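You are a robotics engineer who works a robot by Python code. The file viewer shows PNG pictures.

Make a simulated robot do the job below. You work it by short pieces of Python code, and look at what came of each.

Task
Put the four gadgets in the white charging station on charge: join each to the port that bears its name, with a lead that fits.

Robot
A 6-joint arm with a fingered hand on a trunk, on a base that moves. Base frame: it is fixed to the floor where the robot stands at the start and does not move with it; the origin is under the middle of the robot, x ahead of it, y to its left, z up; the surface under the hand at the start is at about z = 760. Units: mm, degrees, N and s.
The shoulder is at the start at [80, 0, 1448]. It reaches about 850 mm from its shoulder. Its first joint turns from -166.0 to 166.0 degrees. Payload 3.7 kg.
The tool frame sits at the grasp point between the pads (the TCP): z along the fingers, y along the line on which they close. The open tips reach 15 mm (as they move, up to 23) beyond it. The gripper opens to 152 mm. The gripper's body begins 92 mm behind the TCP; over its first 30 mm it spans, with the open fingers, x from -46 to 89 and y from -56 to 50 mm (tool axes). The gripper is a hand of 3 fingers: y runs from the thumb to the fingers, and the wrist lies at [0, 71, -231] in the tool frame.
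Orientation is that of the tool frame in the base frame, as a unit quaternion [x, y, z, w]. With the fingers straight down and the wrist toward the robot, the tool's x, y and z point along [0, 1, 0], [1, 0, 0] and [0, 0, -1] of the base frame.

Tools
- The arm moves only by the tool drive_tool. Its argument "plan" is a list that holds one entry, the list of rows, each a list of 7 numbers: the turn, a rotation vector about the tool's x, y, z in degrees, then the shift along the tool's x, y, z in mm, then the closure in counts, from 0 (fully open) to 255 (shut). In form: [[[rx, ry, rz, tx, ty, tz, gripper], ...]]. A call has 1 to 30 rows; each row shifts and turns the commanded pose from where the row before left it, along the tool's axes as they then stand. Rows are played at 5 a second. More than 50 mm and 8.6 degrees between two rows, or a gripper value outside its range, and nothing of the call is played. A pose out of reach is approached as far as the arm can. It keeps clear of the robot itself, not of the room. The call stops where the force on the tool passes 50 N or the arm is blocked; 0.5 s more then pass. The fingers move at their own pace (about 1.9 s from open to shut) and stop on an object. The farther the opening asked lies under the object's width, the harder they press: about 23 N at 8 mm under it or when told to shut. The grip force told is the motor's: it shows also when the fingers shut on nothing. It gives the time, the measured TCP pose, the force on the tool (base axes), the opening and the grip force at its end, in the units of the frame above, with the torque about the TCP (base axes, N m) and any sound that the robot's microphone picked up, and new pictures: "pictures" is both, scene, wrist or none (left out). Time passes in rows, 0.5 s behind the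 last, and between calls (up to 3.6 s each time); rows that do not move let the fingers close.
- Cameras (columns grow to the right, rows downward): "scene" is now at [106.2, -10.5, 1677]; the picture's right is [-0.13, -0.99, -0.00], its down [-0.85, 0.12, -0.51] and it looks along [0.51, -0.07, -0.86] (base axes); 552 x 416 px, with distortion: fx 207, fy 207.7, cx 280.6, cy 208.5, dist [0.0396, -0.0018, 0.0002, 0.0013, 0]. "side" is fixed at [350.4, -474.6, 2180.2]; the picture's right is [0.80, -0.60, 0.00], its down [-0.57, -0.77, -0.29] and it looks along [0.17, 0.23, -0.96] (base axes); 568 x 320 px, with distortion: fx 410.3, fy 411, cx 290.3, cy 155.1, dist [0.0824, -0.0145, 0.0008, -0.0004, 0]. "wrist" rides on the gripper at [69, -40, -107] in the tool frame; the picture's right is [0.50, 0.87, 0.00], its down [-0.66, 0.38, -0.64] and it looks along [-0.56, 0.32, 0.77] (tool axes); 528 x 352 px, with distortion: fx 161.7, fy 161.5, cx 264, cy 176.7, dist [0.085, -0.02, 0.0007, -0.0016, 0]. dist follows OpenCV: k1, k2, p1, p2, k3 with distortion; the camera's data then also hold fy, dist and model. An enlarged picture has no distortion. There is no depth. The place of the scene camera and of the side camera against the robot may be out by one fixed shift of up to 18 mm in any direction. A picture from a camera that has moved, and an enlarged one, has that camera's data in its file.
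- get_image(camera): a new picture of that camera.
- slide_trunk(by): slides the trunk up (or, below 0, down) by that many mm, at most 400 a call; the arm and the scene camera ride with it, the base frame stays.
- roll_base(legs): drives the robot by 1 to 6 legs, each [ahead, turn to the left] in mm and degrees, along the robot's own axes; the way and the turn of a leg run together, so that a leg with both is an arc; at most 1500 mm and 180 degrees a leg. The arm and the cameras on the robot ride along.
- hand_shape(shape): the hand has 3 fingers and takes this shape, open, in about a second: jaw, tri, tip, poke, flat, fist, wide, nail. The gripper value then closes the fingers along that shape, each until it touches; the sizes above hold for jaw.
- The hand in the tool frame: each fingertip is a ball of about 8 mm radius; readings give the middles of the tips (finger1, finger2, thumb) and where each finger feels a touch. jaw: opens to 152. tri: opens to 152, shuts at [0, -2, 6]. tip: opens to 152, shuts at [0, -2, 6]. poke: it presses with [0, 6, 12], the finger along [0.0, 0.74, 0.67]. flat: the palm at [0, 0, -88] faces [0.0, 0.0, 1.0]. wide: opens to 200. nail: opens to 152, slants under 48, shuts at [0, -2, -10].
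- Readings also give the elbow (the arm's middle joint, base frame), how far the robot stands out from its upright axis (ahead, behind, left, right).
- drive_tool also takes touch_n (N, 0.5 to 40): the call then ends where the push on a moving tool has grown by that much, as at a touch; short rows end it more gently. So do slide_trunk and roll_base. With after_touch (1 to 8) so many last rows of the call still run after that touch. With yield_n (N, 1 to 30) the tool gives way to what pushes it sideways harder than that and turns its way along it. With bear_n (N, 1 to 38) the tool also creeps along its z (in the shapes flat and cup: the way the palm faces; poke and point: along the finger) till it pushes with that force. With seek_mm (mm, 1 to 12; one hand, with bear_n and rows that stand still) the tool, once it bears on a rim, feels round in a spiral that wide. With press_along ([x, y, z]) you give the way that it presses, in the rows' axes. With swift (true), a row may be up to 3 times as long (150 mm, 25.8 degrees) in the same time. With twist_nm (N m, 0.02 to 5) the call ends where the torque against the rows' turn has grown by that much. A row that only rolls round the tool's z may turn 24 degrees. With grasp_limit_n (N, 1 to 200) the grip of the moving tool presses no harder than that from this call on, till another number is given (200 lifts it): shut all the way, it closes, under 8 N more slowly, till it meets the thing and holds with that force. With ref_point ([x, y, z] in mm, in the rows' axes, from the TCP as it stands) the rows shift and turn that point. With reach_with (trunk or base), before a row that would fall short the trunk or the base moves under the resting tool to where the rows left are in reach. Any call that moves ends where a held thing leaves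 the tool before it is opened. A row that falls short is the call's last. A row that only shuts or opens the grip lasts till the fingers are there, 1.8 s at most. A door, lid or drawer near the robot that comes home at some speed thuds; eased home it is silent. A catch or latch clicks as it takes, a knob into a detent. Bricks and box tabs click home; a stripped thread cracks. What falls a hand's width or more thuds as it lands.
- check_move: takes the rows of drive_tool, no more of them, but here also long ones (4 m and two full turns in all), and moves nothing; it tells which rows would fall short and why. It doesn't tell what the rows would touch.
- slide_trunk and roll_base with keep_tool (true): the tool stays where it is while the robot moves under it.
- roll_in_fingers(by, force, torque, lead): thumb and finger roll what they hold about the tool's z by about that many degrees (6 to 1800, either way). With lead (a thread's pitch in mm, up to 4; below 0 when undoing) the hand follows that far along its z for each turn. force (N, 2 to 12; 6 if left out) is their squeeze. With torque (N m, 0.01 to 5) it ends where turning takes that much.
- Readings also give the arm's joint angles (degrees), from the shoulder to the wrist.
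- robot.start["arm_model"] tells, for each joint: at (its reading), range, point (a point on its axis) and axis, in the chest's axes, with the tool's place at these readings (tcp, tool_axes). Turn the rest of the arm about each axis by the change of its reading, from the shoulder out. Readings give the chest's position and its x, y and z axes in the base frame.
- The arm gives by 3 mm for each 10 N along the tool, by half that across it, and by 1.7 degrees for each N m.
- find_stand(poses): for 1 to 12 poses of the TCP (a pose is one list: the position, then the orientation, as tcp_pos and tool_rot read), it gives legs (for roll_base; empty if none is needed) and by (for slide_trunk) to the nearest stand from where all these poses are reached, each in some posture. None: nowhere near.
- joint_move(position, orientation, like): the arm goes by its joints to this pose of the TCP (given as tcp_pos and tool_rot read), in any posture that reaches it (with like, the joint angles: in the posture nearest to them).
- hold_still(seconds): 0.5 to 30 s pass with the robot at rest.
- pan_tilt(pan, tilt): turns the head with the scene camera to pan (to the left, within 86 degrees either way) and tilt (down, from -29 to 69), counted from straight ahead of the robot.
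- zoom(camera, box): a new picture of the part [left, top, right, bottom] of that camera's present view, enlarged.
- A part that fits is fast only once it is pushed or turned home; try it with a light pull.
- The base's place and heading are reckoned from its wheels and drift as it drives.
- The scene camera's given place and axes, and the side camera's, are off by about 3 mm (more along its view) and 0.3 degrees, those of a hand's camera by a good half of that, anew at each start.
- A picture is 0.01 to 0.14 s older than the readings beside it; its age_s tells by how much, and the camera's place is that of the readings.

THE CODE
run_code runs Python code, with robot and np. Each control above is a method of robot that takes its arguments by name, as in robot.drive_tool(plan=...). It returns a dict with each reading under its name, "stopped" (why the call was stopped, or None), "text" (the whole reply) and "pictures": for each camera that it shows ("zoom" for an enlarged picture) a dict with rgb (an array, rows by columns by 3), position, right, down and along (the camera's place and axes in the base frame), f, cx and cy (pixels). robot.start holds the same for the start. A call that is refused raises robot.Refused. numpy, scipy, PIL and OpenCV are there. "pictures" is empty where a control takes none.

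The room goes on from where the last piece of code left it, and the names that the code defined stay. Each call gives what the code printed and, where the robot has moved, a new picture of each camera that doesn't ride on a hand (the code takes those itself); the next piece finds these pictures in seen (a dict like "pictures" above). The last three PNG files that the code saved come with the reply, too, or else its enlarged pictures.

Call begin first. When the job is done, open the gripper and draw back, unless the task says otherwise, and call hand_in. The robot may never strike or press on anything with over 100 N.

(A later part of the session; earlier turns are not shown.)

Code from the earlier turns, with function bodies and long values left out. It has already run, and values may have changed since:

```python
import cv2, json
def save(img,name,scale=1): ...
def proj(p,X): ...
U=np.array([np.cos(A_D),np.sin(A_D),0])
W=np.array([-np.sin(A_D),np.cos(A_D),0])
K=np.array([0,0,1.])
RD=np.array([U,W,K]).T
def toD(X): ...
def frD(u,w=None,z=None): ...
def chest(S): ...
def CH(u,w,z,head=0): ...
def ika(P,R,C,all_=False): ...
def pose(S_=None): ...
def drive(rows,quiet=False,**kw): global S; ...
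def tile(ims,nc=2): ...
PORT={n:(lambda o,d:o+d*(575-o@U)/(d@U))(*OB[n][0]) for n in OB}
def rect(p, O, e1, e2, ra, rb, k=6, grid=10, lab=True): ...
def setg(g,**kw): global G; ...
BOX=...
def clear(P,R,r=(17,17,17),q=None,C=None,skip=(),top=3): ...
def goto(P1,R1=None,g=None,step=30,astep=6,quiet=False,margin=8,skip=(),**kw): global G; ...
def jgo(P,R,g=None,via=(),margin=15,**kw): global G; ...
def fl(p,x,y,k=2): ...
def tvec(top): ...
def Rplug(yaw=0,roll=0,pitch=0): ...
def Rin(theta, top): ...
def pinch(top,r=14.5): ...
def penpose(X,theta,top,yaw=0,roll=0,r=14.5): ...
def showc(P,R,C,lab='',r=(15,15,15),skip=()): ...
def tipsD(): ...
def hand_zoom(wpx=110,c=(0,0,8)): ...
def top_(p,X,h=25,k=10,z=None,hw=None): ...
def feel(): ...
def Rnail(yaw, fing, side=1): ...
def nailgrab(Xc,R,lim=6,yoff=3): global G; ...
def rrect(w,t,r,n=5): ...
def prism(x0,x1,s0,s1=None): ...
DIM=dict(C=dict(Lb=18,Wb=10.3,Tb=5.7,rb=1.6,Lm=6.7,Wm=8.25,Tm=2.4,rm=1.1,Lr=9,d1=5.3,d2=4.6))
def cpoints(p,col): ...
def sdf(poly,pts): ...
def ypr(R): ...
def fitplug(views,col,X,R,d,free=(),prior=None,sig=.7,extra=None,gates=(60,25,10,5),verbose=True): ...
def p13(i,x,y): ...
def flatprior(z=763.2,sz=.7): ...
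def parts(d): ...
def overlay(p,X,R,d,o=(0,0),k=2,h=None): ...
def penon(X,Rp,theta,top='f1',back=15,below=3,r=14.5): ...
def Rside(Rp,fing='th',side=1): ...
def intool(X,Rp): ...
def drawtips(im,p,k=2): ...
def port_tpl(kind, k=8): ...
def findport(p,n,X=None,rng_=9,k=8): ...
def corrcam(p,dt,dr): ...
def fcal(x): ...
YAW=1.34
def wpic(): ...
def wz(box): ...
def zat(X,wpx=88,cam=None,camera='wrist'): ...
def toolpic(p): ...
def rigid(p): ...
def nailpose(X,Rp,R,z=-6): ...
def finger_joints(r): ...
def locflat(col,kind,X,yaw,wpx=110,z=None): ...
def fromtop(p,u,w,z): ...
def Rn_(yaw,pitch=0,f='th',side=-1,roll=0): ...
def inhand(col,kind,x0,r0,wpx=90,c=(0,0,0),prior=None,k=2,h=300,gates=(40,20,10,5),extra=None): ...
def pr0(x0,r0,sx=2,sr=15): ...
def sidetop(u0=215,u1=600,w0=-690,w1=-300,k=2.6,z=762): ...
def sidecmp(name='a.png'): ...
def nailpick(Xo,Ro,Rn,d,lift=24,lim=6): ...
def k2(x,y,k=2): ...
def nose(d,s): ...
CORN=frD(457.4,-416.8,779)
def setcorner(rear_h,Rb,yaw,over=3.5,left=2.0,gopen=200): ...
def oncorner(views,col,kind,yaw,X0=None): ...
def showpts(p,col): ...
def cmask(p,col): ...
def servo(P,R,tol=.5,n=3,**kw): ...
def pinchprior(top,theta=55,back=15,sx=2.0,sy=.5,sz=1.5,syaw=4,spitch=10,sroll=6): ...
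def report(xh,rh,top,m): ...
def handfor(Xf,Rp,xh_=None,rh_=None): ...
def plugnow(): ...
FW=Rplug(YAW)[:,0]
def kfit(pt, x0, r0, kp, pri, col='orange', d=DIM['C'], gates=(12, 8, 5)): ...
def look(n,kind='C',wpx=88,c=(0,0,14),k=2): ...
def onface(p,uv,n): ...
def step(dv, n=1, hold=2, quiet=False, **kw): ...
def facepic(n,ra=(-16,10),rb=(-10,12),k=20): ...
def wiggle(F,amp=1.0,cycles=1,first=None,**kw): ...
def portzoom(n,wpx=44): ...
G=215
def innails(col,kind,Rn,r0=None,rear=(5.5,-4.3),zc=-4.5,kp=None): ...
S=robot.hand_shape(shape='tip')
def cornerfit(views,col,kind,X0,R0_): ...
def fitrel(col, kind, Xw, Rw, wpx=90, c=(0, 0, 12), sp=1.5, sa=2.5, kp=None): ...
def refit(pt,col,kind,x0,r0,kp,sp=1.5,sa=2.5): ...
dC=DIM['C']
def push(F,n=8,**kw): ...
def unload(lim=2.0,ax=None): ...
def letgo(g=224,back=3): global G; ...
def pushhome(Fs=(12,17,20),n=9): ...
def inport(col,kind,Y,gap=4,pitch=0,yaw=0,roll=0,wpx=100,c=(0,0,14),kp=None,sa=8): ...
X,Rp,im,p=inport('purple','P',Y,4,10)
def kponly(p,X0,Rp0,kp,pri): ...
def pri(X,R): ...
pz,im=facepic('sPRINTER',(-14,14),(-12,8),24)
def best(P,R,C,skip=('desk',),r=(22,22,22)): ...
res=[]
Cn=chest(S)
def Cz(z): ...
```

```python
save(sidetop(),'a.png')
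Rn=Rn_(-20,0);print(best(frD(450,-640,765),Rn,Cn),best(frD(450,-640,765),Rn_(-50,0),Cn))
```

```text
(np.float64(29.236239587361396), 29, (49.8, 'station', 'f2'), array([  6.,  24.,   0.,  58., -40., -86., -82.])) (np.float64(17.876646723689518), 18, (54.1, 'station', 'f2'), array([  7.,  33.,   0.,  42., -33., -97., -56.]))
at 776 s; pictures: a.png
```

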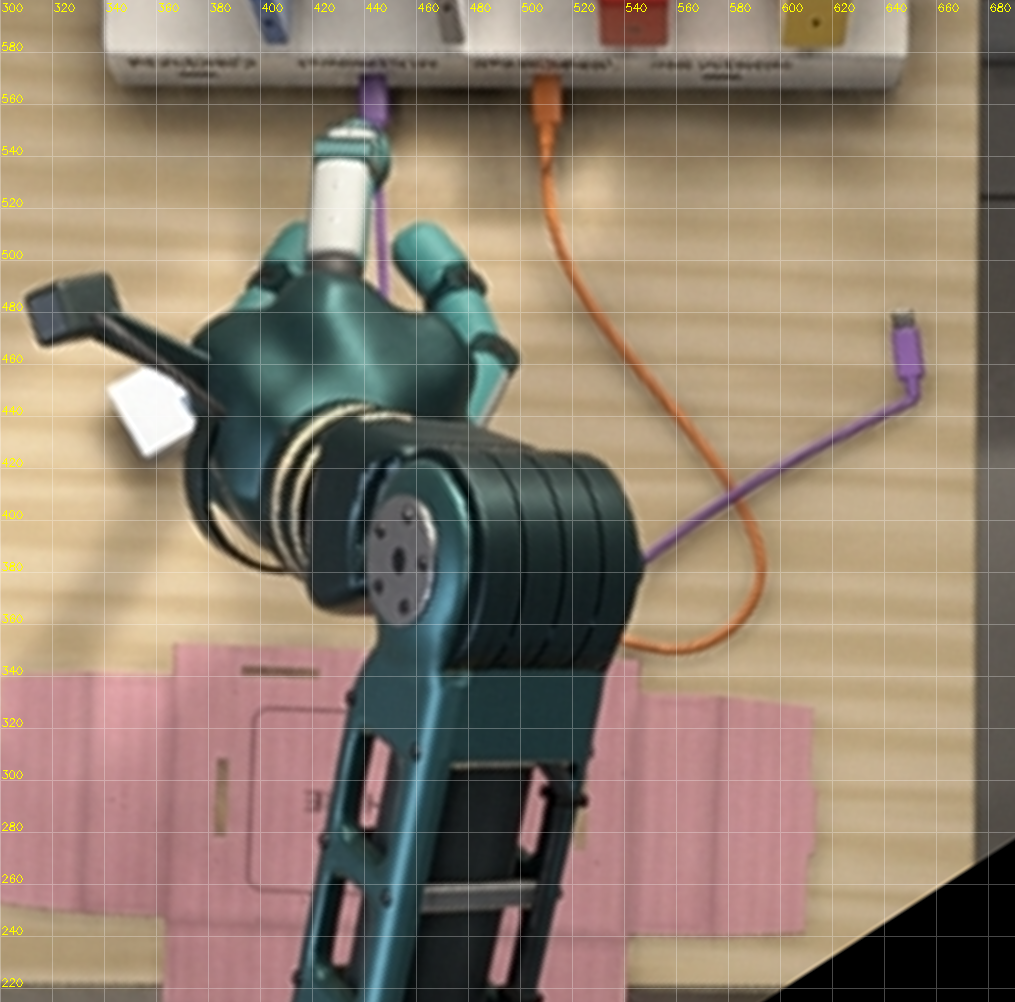

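```python
Rn=Rnail(10,'f1',1)
jgo(frD(455,-630,880),Rn)
S=robot.hand_shape(shape='nail');setg(202)
goto(frD(465,-649,795)-3*Rn@tvec('f1'),Rn);feel()
Xo,Ro,im=locflat('purple','C',frD(474,-647,763),10);save(im,'a.png')
p=rigid(zat(frD(460,-645,763),170));save(top_(p,frD(460,-645,762),50,7),'b.png')
```

```text
Traceback (most recent call last):
  File "code171", line 2, in <module>
    jgo(frD(455,-630,880),Rn)
    ~~~^^^^^^^^^^^^^^^^^^^^^^
  File "code26", line 44, in jgo
    qs=list(via);qs.append(jplan(P,R,q=np.array(qs[-1]) if qs else None))
                           ~~~~~^^^^^^^^^^^^^^^^^^^^^^^^^^^^^^^^^^^^^^^^
  File "code18", line 5, in jplan
    if not ss: raise Exception('no ik')
               ^^^^^^^^^^^^^^^^^^^^^^^^
Exception: no ik
at 776 s; pictures: none, as the robot has not moved
```

```python
for f,s in (('f1',1),('f2',1),('th',1)):
    for z in (765,800,830,860):
        print(f,z,best(frD(462,-645,z),Rnail(10,f,s),Cn)[1:])
    print('   corner',best(frD(455,-412,781),Rnail(56,f,s),Cn,('ear',))[1:],best(frD(455,-412,850),Rnail(56,f,s),Cn,('ear',))[1:])
```

```text
f1 765 (22, (44.3, 'station', 'f2'), array([  7.,  38.,   0.,  32., -33., -93., -53.]))
f1 800 (11, (56.7, 'station', 'f2'), array([   7.,   33.,    0.,   49.,  -34., -104.,  -60.]))
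f1 830 (5, (60.0, 'printer', 'f2'), array([   7.,   32.,    0.,   59.,  -36., -110.,  -65.]))
f1 860 ()
   corner (14, (2.7, 'sign', 'wrist'), array([ -27.,   19.,    0.,   69.,  -38., -101.,  -74.])) (2, (21.0, 'sign', 'wrist'), array([ -27.,   19.,    0.,   85.,  -41., -113.,  -84.]))
f2 765 (2, (44.3, 'station', 'th'), array([ 16.,  12.,   0.,  75.,   7., -48., 170.]))
f2 800 (1, (56.7, 'station', 'th'), array([ 16.,  12.,   0.,  84.,   6., -56., 171.]))
f2 830 (0, (60.0, 'printer', 'th'), array([ 16.,  12.,   0.,  90.,   5., -63., 172.]))
f2 860 ()
   corner (21, (7.0, 'desk', 'f1'), array([-13.,   4.,   0.,  90.,  18., -58., 151.])) (16, (45.9, 'reader', 'cam'), array([-13.,   5.,   0., 104.,  16., -72., 156.]))
th 765 ()
th 800 (8, (36.2, 'printer', 'cam'), array([  22.,   37.,    0.,   42.,   29., -107.,   48.]))
th 830 (1, (58.7, 'printer', 'cam'), array([  22.,   35.,    0.,   53.,   31., -114.,   53.]))
th 860 ()
   corner () ()
at 776 s; pictures: none, as the robot has not moved
```

```python
Rn=Rnail(15,'f2',1);print(best(frD(462,-645,765),Rn,Cn),best(frD(462,-640,860),Rn,Cn))
jgo(frD(455,-630,860),Rn)
S=robot.hand_shape(shape='nail');setg(202)
goto(frD(465,-649,795)-3*Rn@tvec('f2'),Rn);feel()
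Xo,Ro,im=locflat('purple','C',frD(474,-647,763),10);save(im,'a.png')
p=rigid(zat(frD(460,-645,763),170));save(top_(p,frD(460,-645,762),50,7),'b.png')
```

```text
(np.float64(9.982645097940349), 10, (41.4, 'station', 'th'), array([ 17.,  13.,   0.,  75.,  11., -49., 162.])) (np.float64(4.981911701729928), 5, (56.5, 'printer', 'th'), array([ 17.,  12.,   0.,  96.,   9., -70., 167.]))
t784 stop: None | D [ 454.6 -628.5  859.4] F [-1.   0.4 -0.1] T [ 0.01 -0.01  0.01] grip 24.0 0.1 q [ 16.  10.   0.  99.   8. -70. 168.]
    {"joints allow a turn about the tool's z of": [0.0, -90.0], 'stops so far': '2, the hardest at 54 N'}
t789 stop: None | D [ 467.4 -652.8  795.5] F [-0.2 -0.6  0.1] T [ 0.01 -0.    0.02] grip 30.6 0.1 q [ 18.  13.   0.  81.  11. -56. 163.]
    {"joints allow a turn about the tool's z of": [0.0, -130.0], 'stops so far': '2, the hardest at 54 N'}
tips [[21.0, 12.8, -10.5], [-20.8, 11.2, -9.3], [0.2, -24.3, -9.5]] touch None
  tipsD [[449.5, -669.7, 806.0], [462.0, -629.8, 804.8], [490.8, -659.4, 804.9]]  touchD []
fit D [ 480.1 -643.1  763. ] ypr [10.1  0.1 -0.1] n [147] cost 2.7 sd [0.21 0.23 0.3  0.5  0.7  0.77] {} off mm [[0.0, -0.0]]
at 789 s; pictures: scene, side, a.png, b.png
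```

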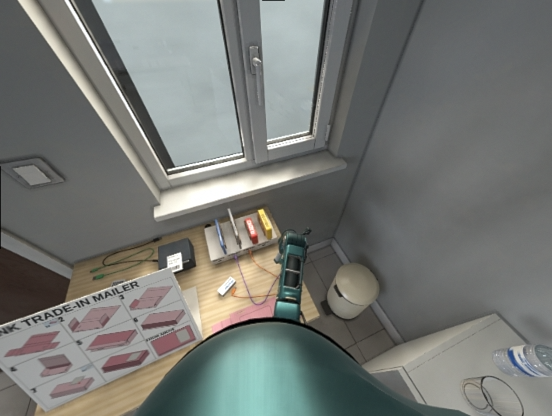

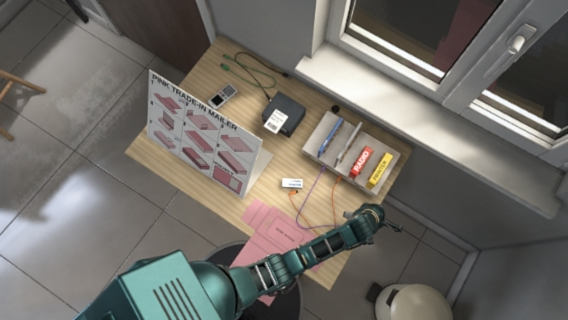

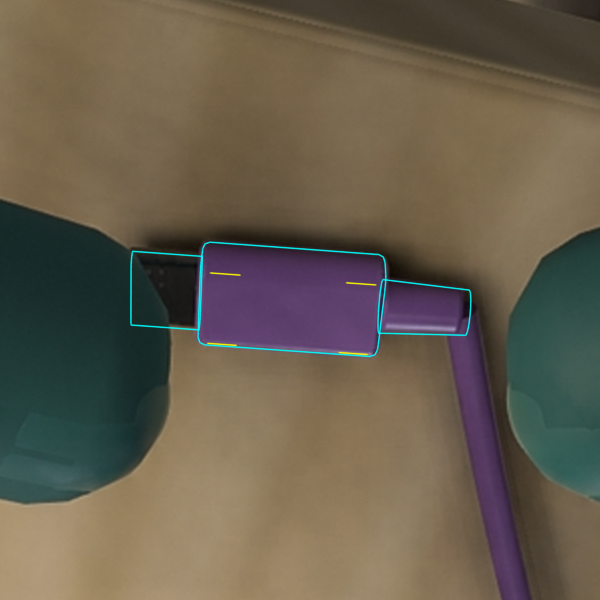

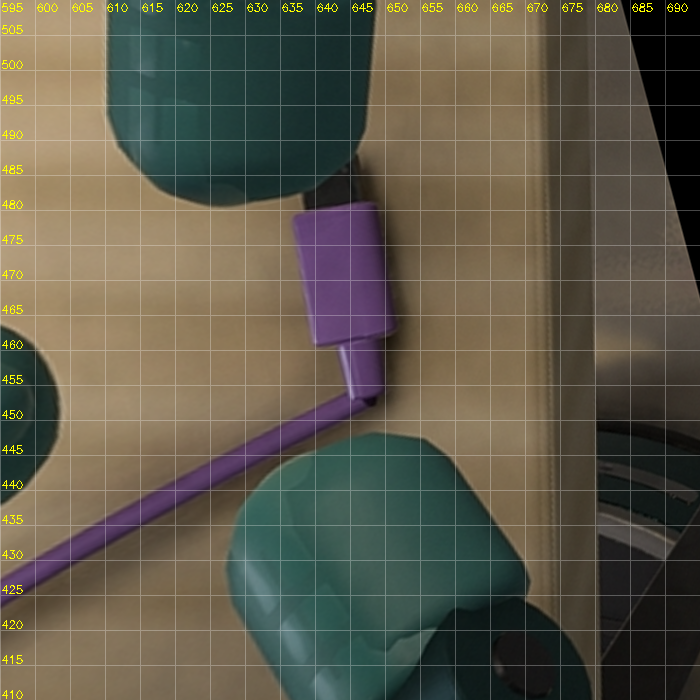

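```python
def nailpick2(Xo,Ro,Rn,d,fing,lift=30,lim=6,off=3,fwd=0,zt=752):
    global G
    cen=Xo+(-d['Lb']/2+fwd)*Ro[:,0]+1.0*(Rn@np.array([.866,-.5,0]))
    P=cen-off*(Rn@tvec(fing));P[2]=769
    goto(P,Rn,margin=0,skip=('desk',),touch_n=4,step=8,quiet=True)
    P[2]=zt;goto(P,Rn,margin=0,skip=('desk',),touch_n=3,step=1.2,quiet=True);feel()
    i0=hand_zoom(110,(0,0,0))['rgb']
    G=255;drive([[0,0,0,0,0,0,G]]*10,True,grasp_limit_n=lim,bear_n=3)
    P,R=pose();goto(P+[0,0,lift],R,step=6,margin=0,skip=('desk',));feel()
    return i0
def innails2(col,kind,fing,side,dyaw=-6,lat=4.3,back=5.5,zc=-4.5,kp=None):
    d=DIM[kind];Rn0=Rnail(0,fing,side);r0=Rn0.T@Rplug(dyaw)
    rear=Rn0.T@(RD@np.array([-back,side*lat,0]));rear[2]=zc;x0=rear+d['Lb']*r0[:,0]
    pri=lambda X,R:np.r_[((X-d['Lb']/2*R[:,0])[2]-zc)/1.0,ypr(Rn0@R)[1:]/8]
    xn,rn,im,pt=inhand(col,kind,x0,r0,110,prior=pri,gates=(30,15,8,5),extra=kp)
    re=xn-d['Lb']*rn[:,0];print('rear tool',re,'rear (f,l,n)',RD.T@Rn0@re,'ypr rel',ypr(Rn0@rn));return xn,rn,im
i0=nailpick2(Xo,Ro,Rn,dC,'f2')
xn,rn,im=innails2('purple','C','f2',1,6);save(im,'a.png');save(i0,'b.png',1.5)
```

```text
t793 stop: stopped in row 13: the force on the tool changed by as much as was asked; the commanded pose now lies on the row's line, as far along as the tool got | D [ 471.  -648.4  757.4] F [ 0.8 -0.8  0.6] T [ 0.02 -0.02  0.01] grip 30.8 0.0 q [ 17.  14.   0.  71.  12. -46. 162.]
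    {"joints allow a turn about the tool's z of": [0.0, -100.0], 'stops so far': '2, the hardest at 54 N', 'stopped in row 13': "the force on the tool changed by as much as was asked; the commanded pose now lies on the row's line, as far along as the tool got"}
tips [[21.0, 12.8, -10.5], [-20.8, 11.2, -9.3], [0.2, -24.3, -9.5]] touch None
  tipsD [[453.1, -665.3, 767.8], [465.5, -625.3, 766.6], [494.3, -654.8, 767.1]]  touchD []
t798 stop: None | D [ 470.1 -647.7  786.7] F [-0.5  0.2 -0.6] T [-0.   -0.01  0.01] grip 12.3 6.5 q [ 17.  13.   0.  79.  11. -53. 163.]
    {'touch': [[6.3, 8.3, -3.2], [-7.9, 4.5, -5.7], [-3.7, -9.4, -4.9]], "joints allow a turn about the tool's z of": [0.0, -120.0], 'stops so far': '2, the hardest at 54 N'}
tips [[12.6, 6.8, -10.1], [-13.1, 6.3, -11.1], [-0.5, -13.1, -9.5]] touch [[6.3, 8.3, -3.2], [-7.9, 4.5, -5.7], [-3.7, -9.4, -4.9]]
  tipsD [[460.2, -658.1, 796.8], [467.3, -633.4, 797.7], [482.8, -650.6, 796.3]]  touchD [[460.4, -651.6, 789.9], [467.7, -638.9, 792.3], [480.1, -646.6, 791.7]]
in hand: front [-8.99 -5.4  -4.09] f [-0.42 -0.9   0.05] l [-0.9   0.43 -0.  ]
rear tool [-1.09 11.41 -5.07] rear (f,l,n) [-9.33  6.65  5.07] ypr rel [-4.81 -3.02  0.16]
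at 798 s; pictures: scene, side, a.png, b.png
```

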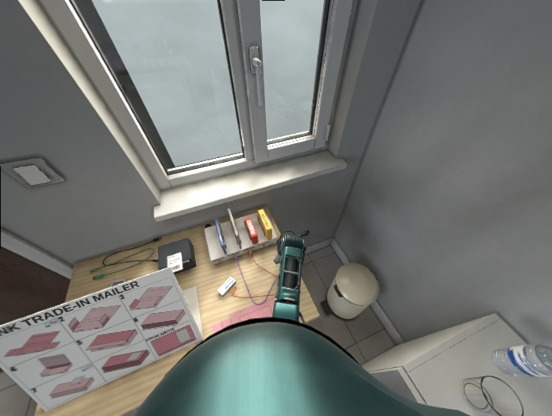

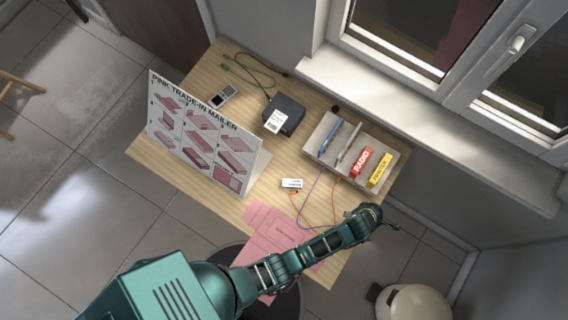

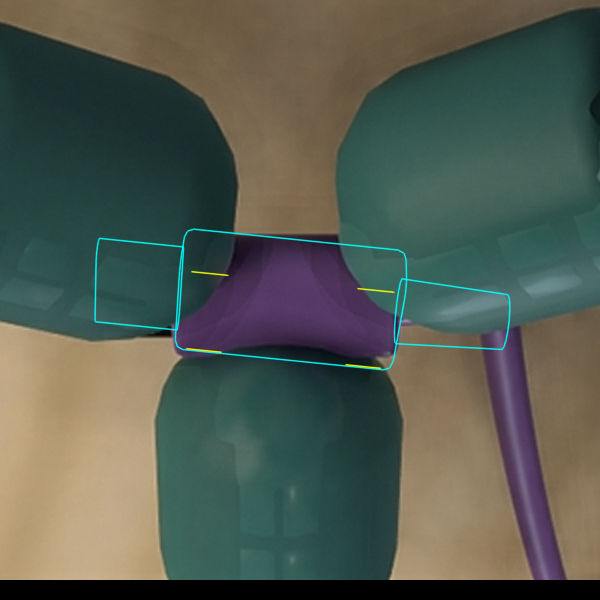

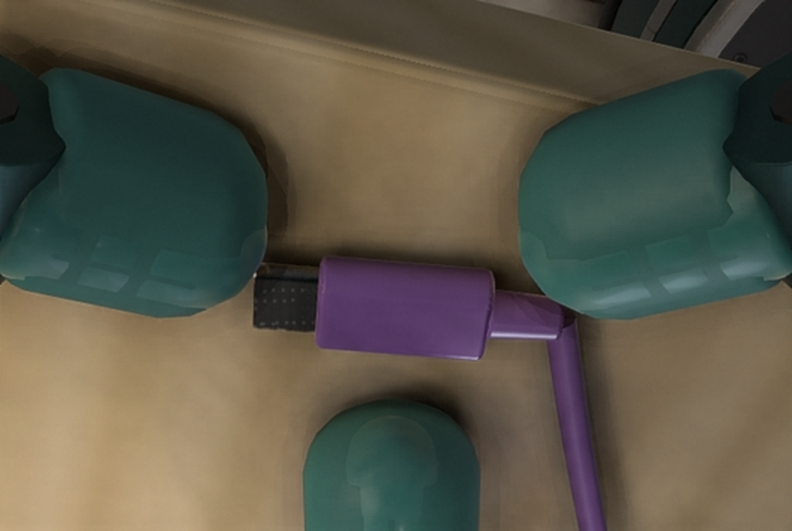

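```python
Rb=Rnail(60,'f2',1);rear=(-.35,11.05)
Rp=Rplug(60);T=CORN+Rp@np.array([-3.8,2,0])-Rb@np.array([*rear,0]);T[2]=806
goto(frD(440,-560,806),Rnail(30,'f2',1),step=12,astep=4,quiet=True)
goto(T,Rb,step=10,astep=4,quiet=True);T[2]=788;goto(T,Rb,step=5,margin=2)
pz=hand_zoom(130,(0,0,0));p=rigid(pz);print(toD(pz['position']-p['position']))
im=cv2.resize(p['rgb'],None,fx=2,fy=2,interpolation=cv2.INTER_CUBIC)
for pp,c in ((p,(255,0,0)),(pz,(0,255,0))):
  for X_ in (CORN,CORN-19*K,frD(485,-403,779)):
    uv=(proj(pp,X_)+.5)*2;cv2.circle(im,(int(uv[0]),int(uv[1])),4,c,1)
save(im,'a.png')
```

```text
t804 stop: None | D [ 464.9 -412.8  787.9] F [0.2 0.5 0.2] T [-0.03  0.02  0.02] grip 12.3 5.7 q [-11.   6.   0.  89.  22. -61. 145.]
    {'touch': [[6.1, 8.0, -4.1], [-7.6, 3.7, -6.3], [-4.2, -7.6, -3.9]], "joints allow a turn about the tool's z of": [10.0, -110.0], 'stops so far': '2, the hardest at 54 N'}
[ 2.36 -3.    0.91]
at 804 s; pictures: scene, side, a.png
```

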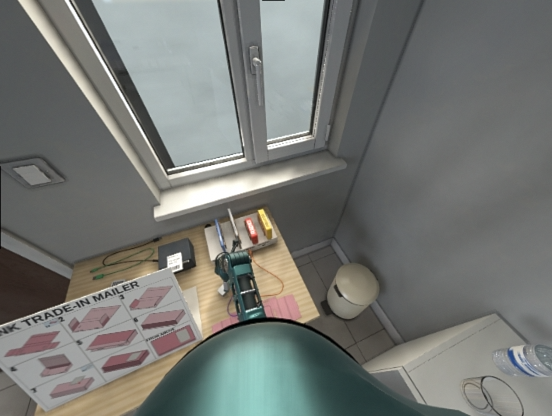

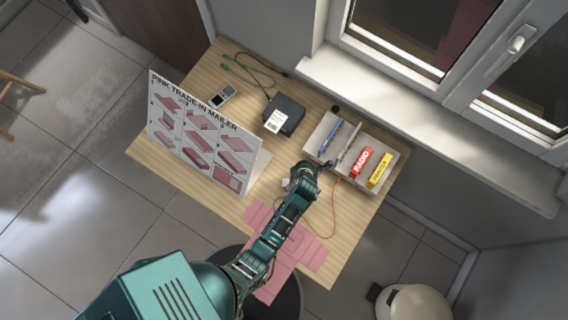

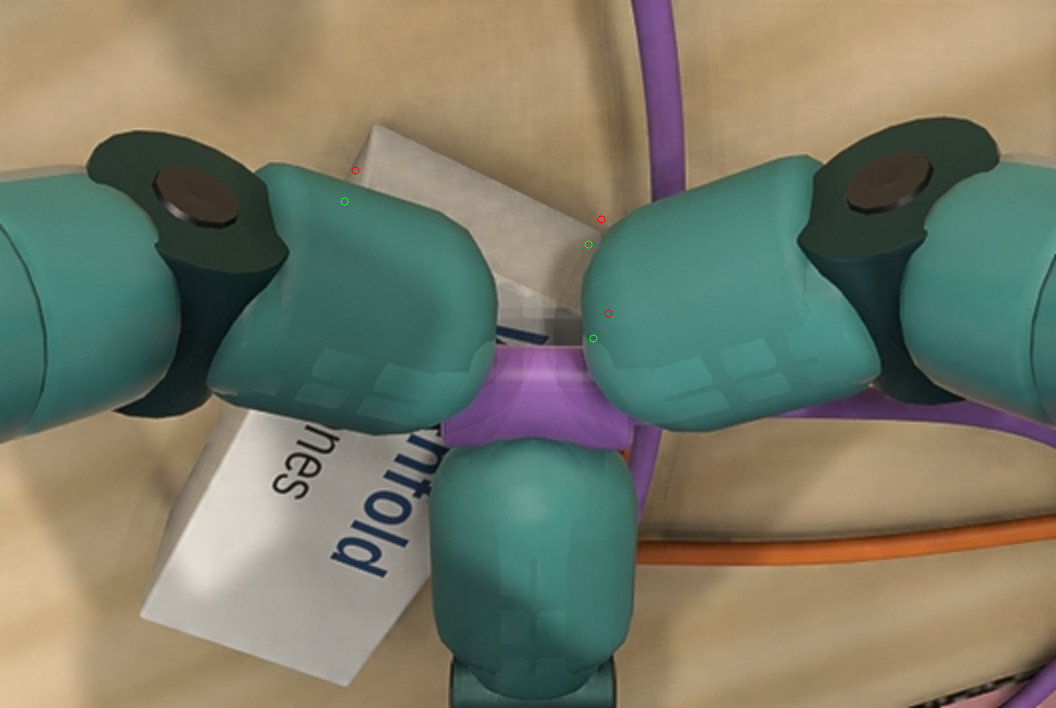

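```python
z1,z2=setcorner(rear,Rb,60,over=3.8,left=2.8)
Xc,Rc,off,im=cornerfit([z2],'purple','C',CORN+Rplug(58)@np.array([15,2,4]),Rplug(56,0,6))
save(tile([z1['rgb'],z2['rgb']]),'a.png',1.2);save(im,'b.png')
```

```text
xy err [ 0.93 -1.18]
t808 stop: stopped in row 4: the force on the tool changed by as much as was asked; the commanded pose now lies on the row's line, as far along as the tool got | D [ 462.2 -413.2  777.6] F [ 0.8 -0.3 -0.5] T [ 0.03 -0.04 -0.02] grip 12.4 5.8 q [-12.   6.   0.  87.  22. -59. 145.]
    {'touch': [[5.2, 8.5, -3.9], [-8.2, 4.2, -6.3], [-4.1, -8.2, -4.1]], "joints allow a turn about the tool's z of": [20.0, -120.0], 'stops so far': '2, the hardest at 54 N', 'stopped in row 4': "the force on the tool changed by as much as was asked; the commanded pose now lies on the row's line, as far along as the tool got"}
tips [[12.6, 6.8, -10.1], [-13.5, 6.8, -10.5], [-0.5, -13.1, -9.5]] touch [[5.2, 8.5, -3.9], [-8.2, 4.2, -6.3], [-4.1, -8.2, -4.1]]
  tipsD [[462.6, -427.5, 787.7], [449.5, -405.0, 788.1], [473.2, -406.2, 787.1]]  touchD [[457.4, -422.0, 781.5], [454.4, -408.2, 783.9], [467.2, -405.6, 781.7]]
fit D [ 457.  -406.5  782.8] ypr [79.9  5.4 -4.3] n [146] cost 5.9 sd [0.98 0.19 1.26 3.45 4.82 4.15] {} off mm [[-0.0, -0.0]]
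corner in plug frame (from rear): [ 8.21 -1.95 -2.95]
at 811 s; pictures: scene, side, a.png, b.png
```

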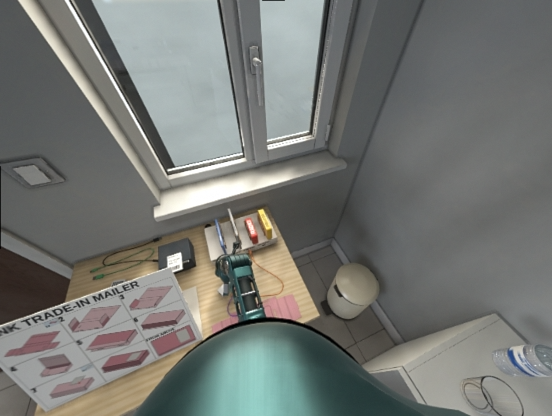

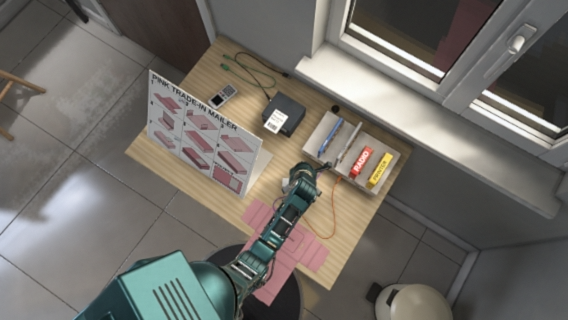

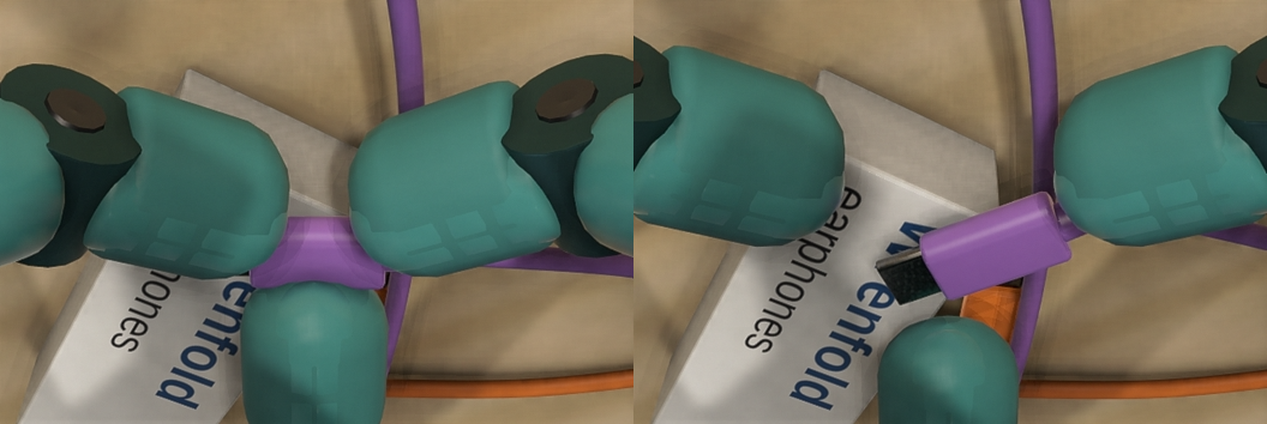

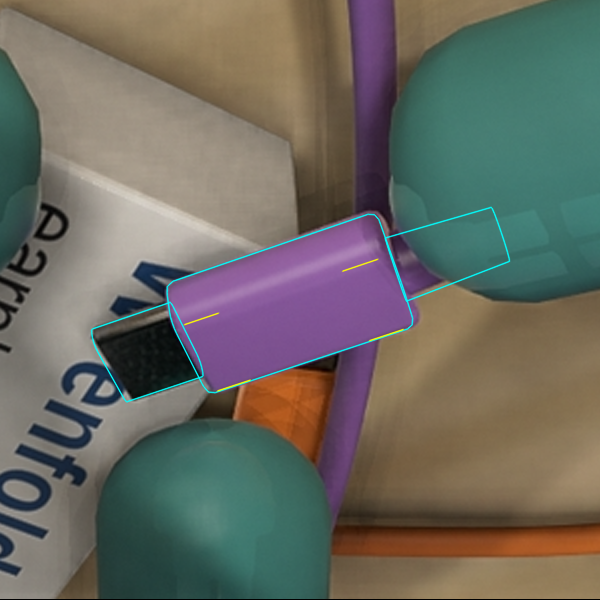

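```python
feel();p=rigid(wpic());save(rect(p,frD(0,0,762),-W,U,(300,620),(260,570),3,20),'a.png');save(sidetop(),'b.png')
```

```text
tips [[20.8, 11.9, -10.3], [-20.9, 11.4, -9.8], [-0.2, -24.3, -10.7]] touch None
  tipsD [[462.3, -437.1, 787.6], [441.8, -400.8, 787.2], [483.1, -400.8, 788.1]]  touchD []
at 811 s; pictures: a.png, b.png
```

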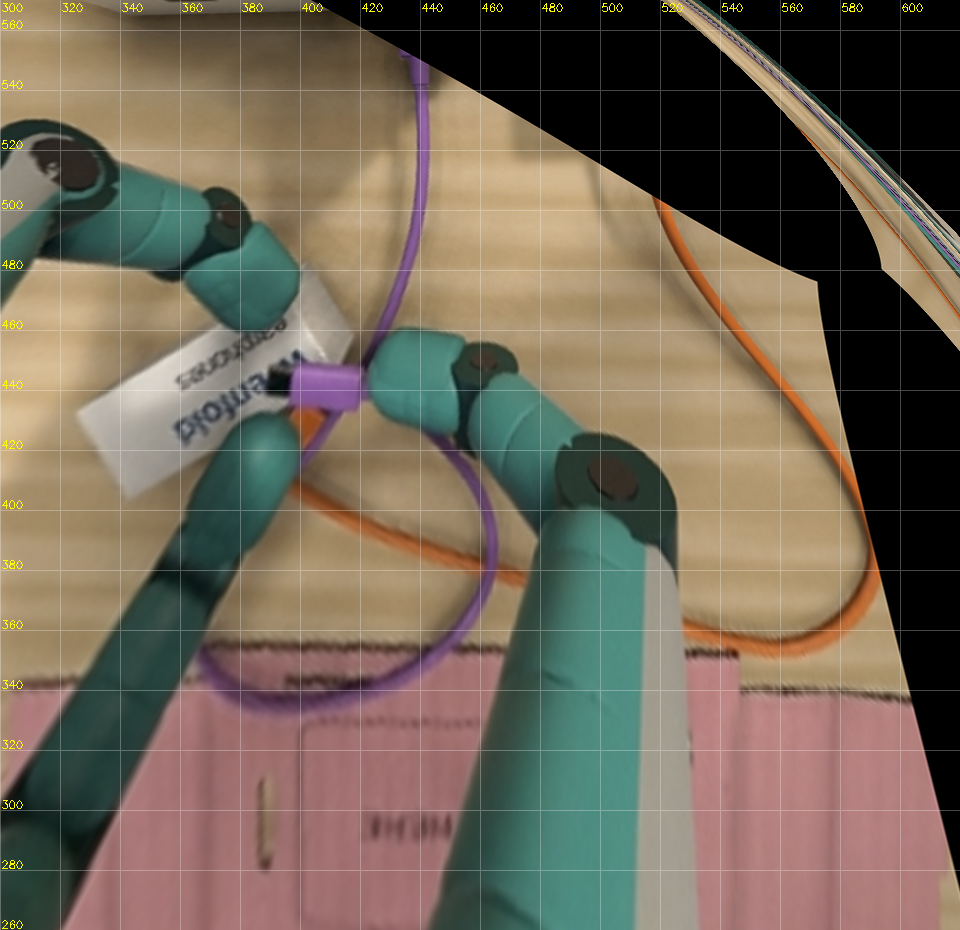

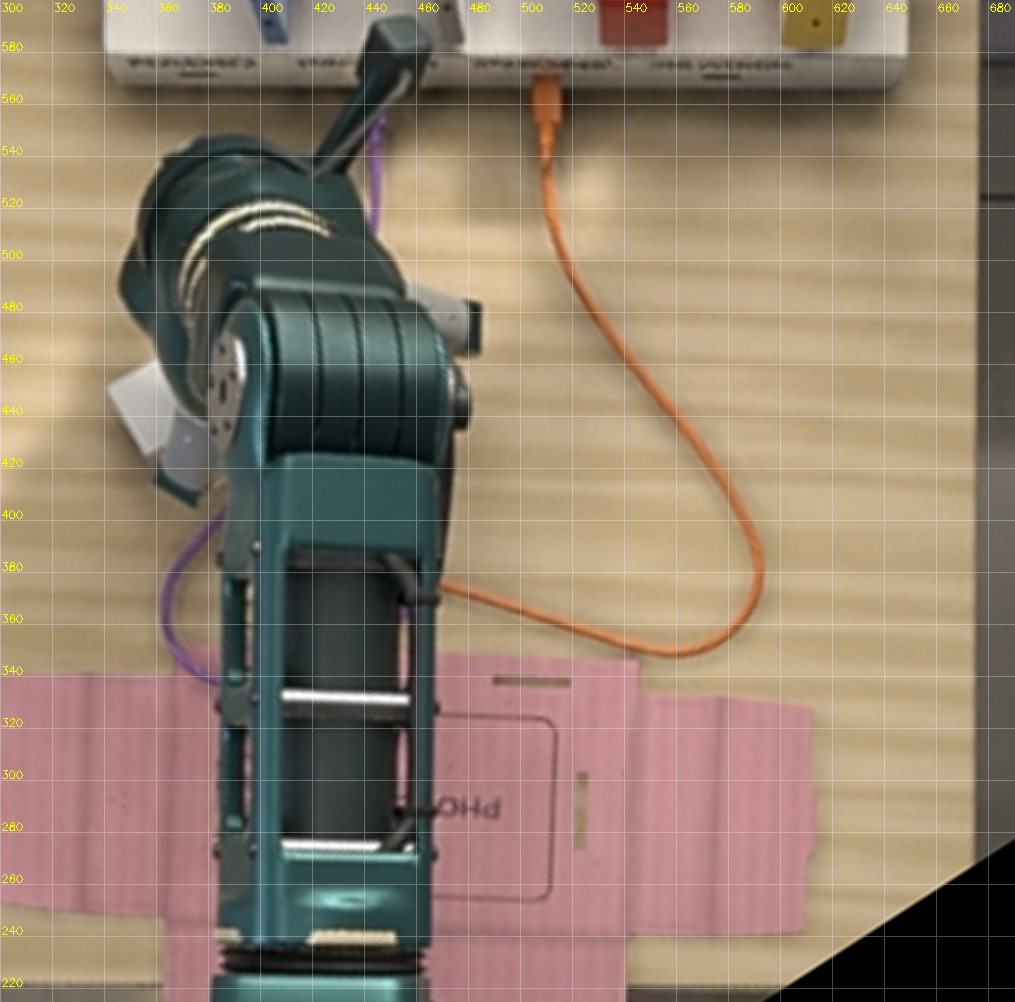

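```python
setg(185);drive([[0,0,0,0,0,0,G]]*5,True)
z3=rigid(hand_zoom(130,(0,0,0)))
Xc,Rc,off,im=cornerfit([z3],'purple','C',Xc,Rc);save(z3['rgb'],'a.png',2)
```

```text
fit D [ 453.9 -411.4  783.8] ypr [94.  11.   5.2] n [90] cost 9.4 sd [0.82 0.32 1.03 5.74 5.09 2.92] {} off mm [[0.0, 0.0]]
corner in plug frame (from rear): [12.16 -3.44 -3.39]
at 812 s; pictures: scene, side, a.png
```

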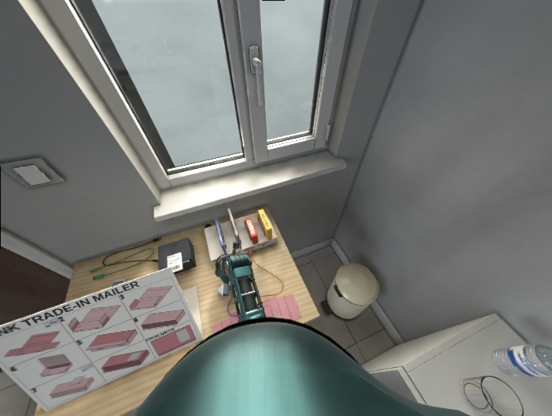

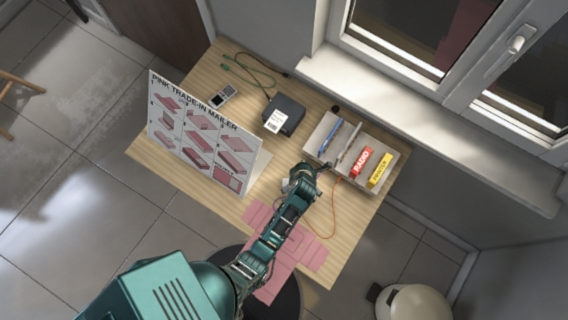

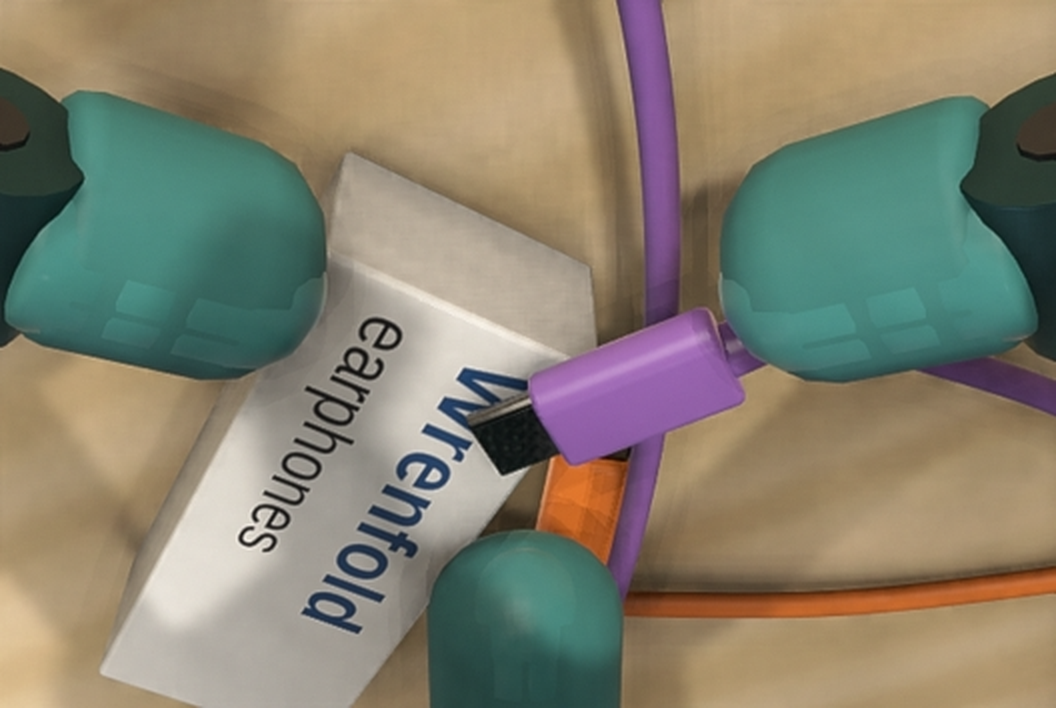

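```python
ims=[]
for g in (200,215,226):
    setg(g);drive([[0,0,0,0,0,0,G]]*2,True);ims.append(hand_zoom(110,(0,0,0))['rgb'])
save(tile(ims),'a.png',1.2);feel()
```

```text
tips [[13.5, 7.7, -9.6], [-13.8, 7.9, -9.8], [0.6, -16.6, -10.3]] touch None
  tipsD [[462.3, -428.7, 787.1], [448.4, -405.2, 787.4], [476.8, -405.4, 787.9]]  touchD []
at 817 s; pictures: scene, side, a.png
```

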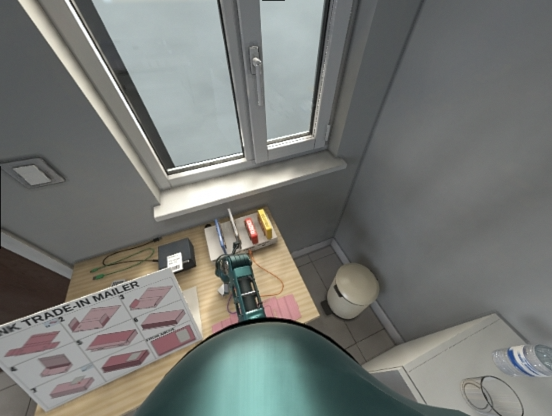

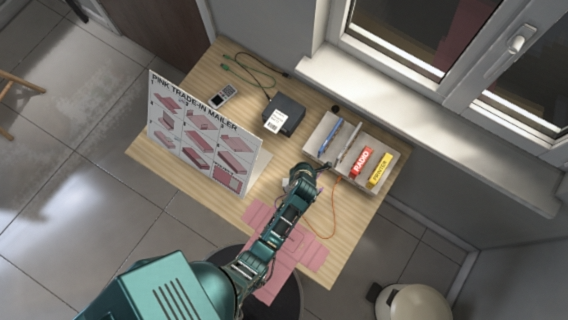

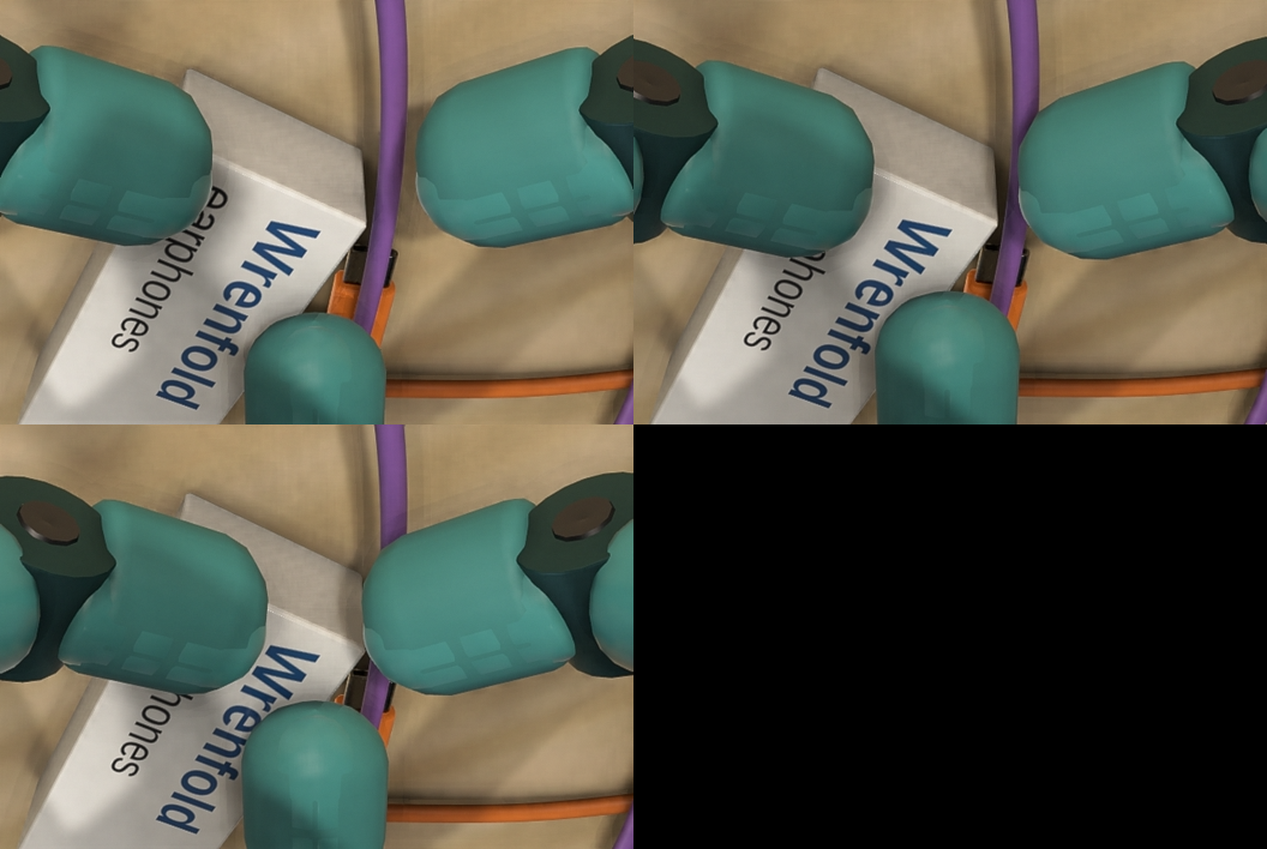

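```python
P,R=pose();goto(P+[0,0,75],R,g=202,margin=-1,step=15)
p=rigid(wpic());save(rect(p,frD(0,0,762),-W,U,(300,620),(260,570),3,20),'a.png');save(p['rgb'],'b.png',2)
```

```text
t819 stop: None | D [ 462.5 -413.3  853.1] F [-0.3  0.3 -0.2] T [0.02 0.02 0.02] grip 31.4 0.0 q [-12.   6.   0. 103.  20. -74. 151.]
    {"joints allow a turn about the tool's z of": [10.0, -80.0], 'stops so far': '2, the hardest at 54 N'}
at 819 s; pictures: scene, side, a.png, b.png
```

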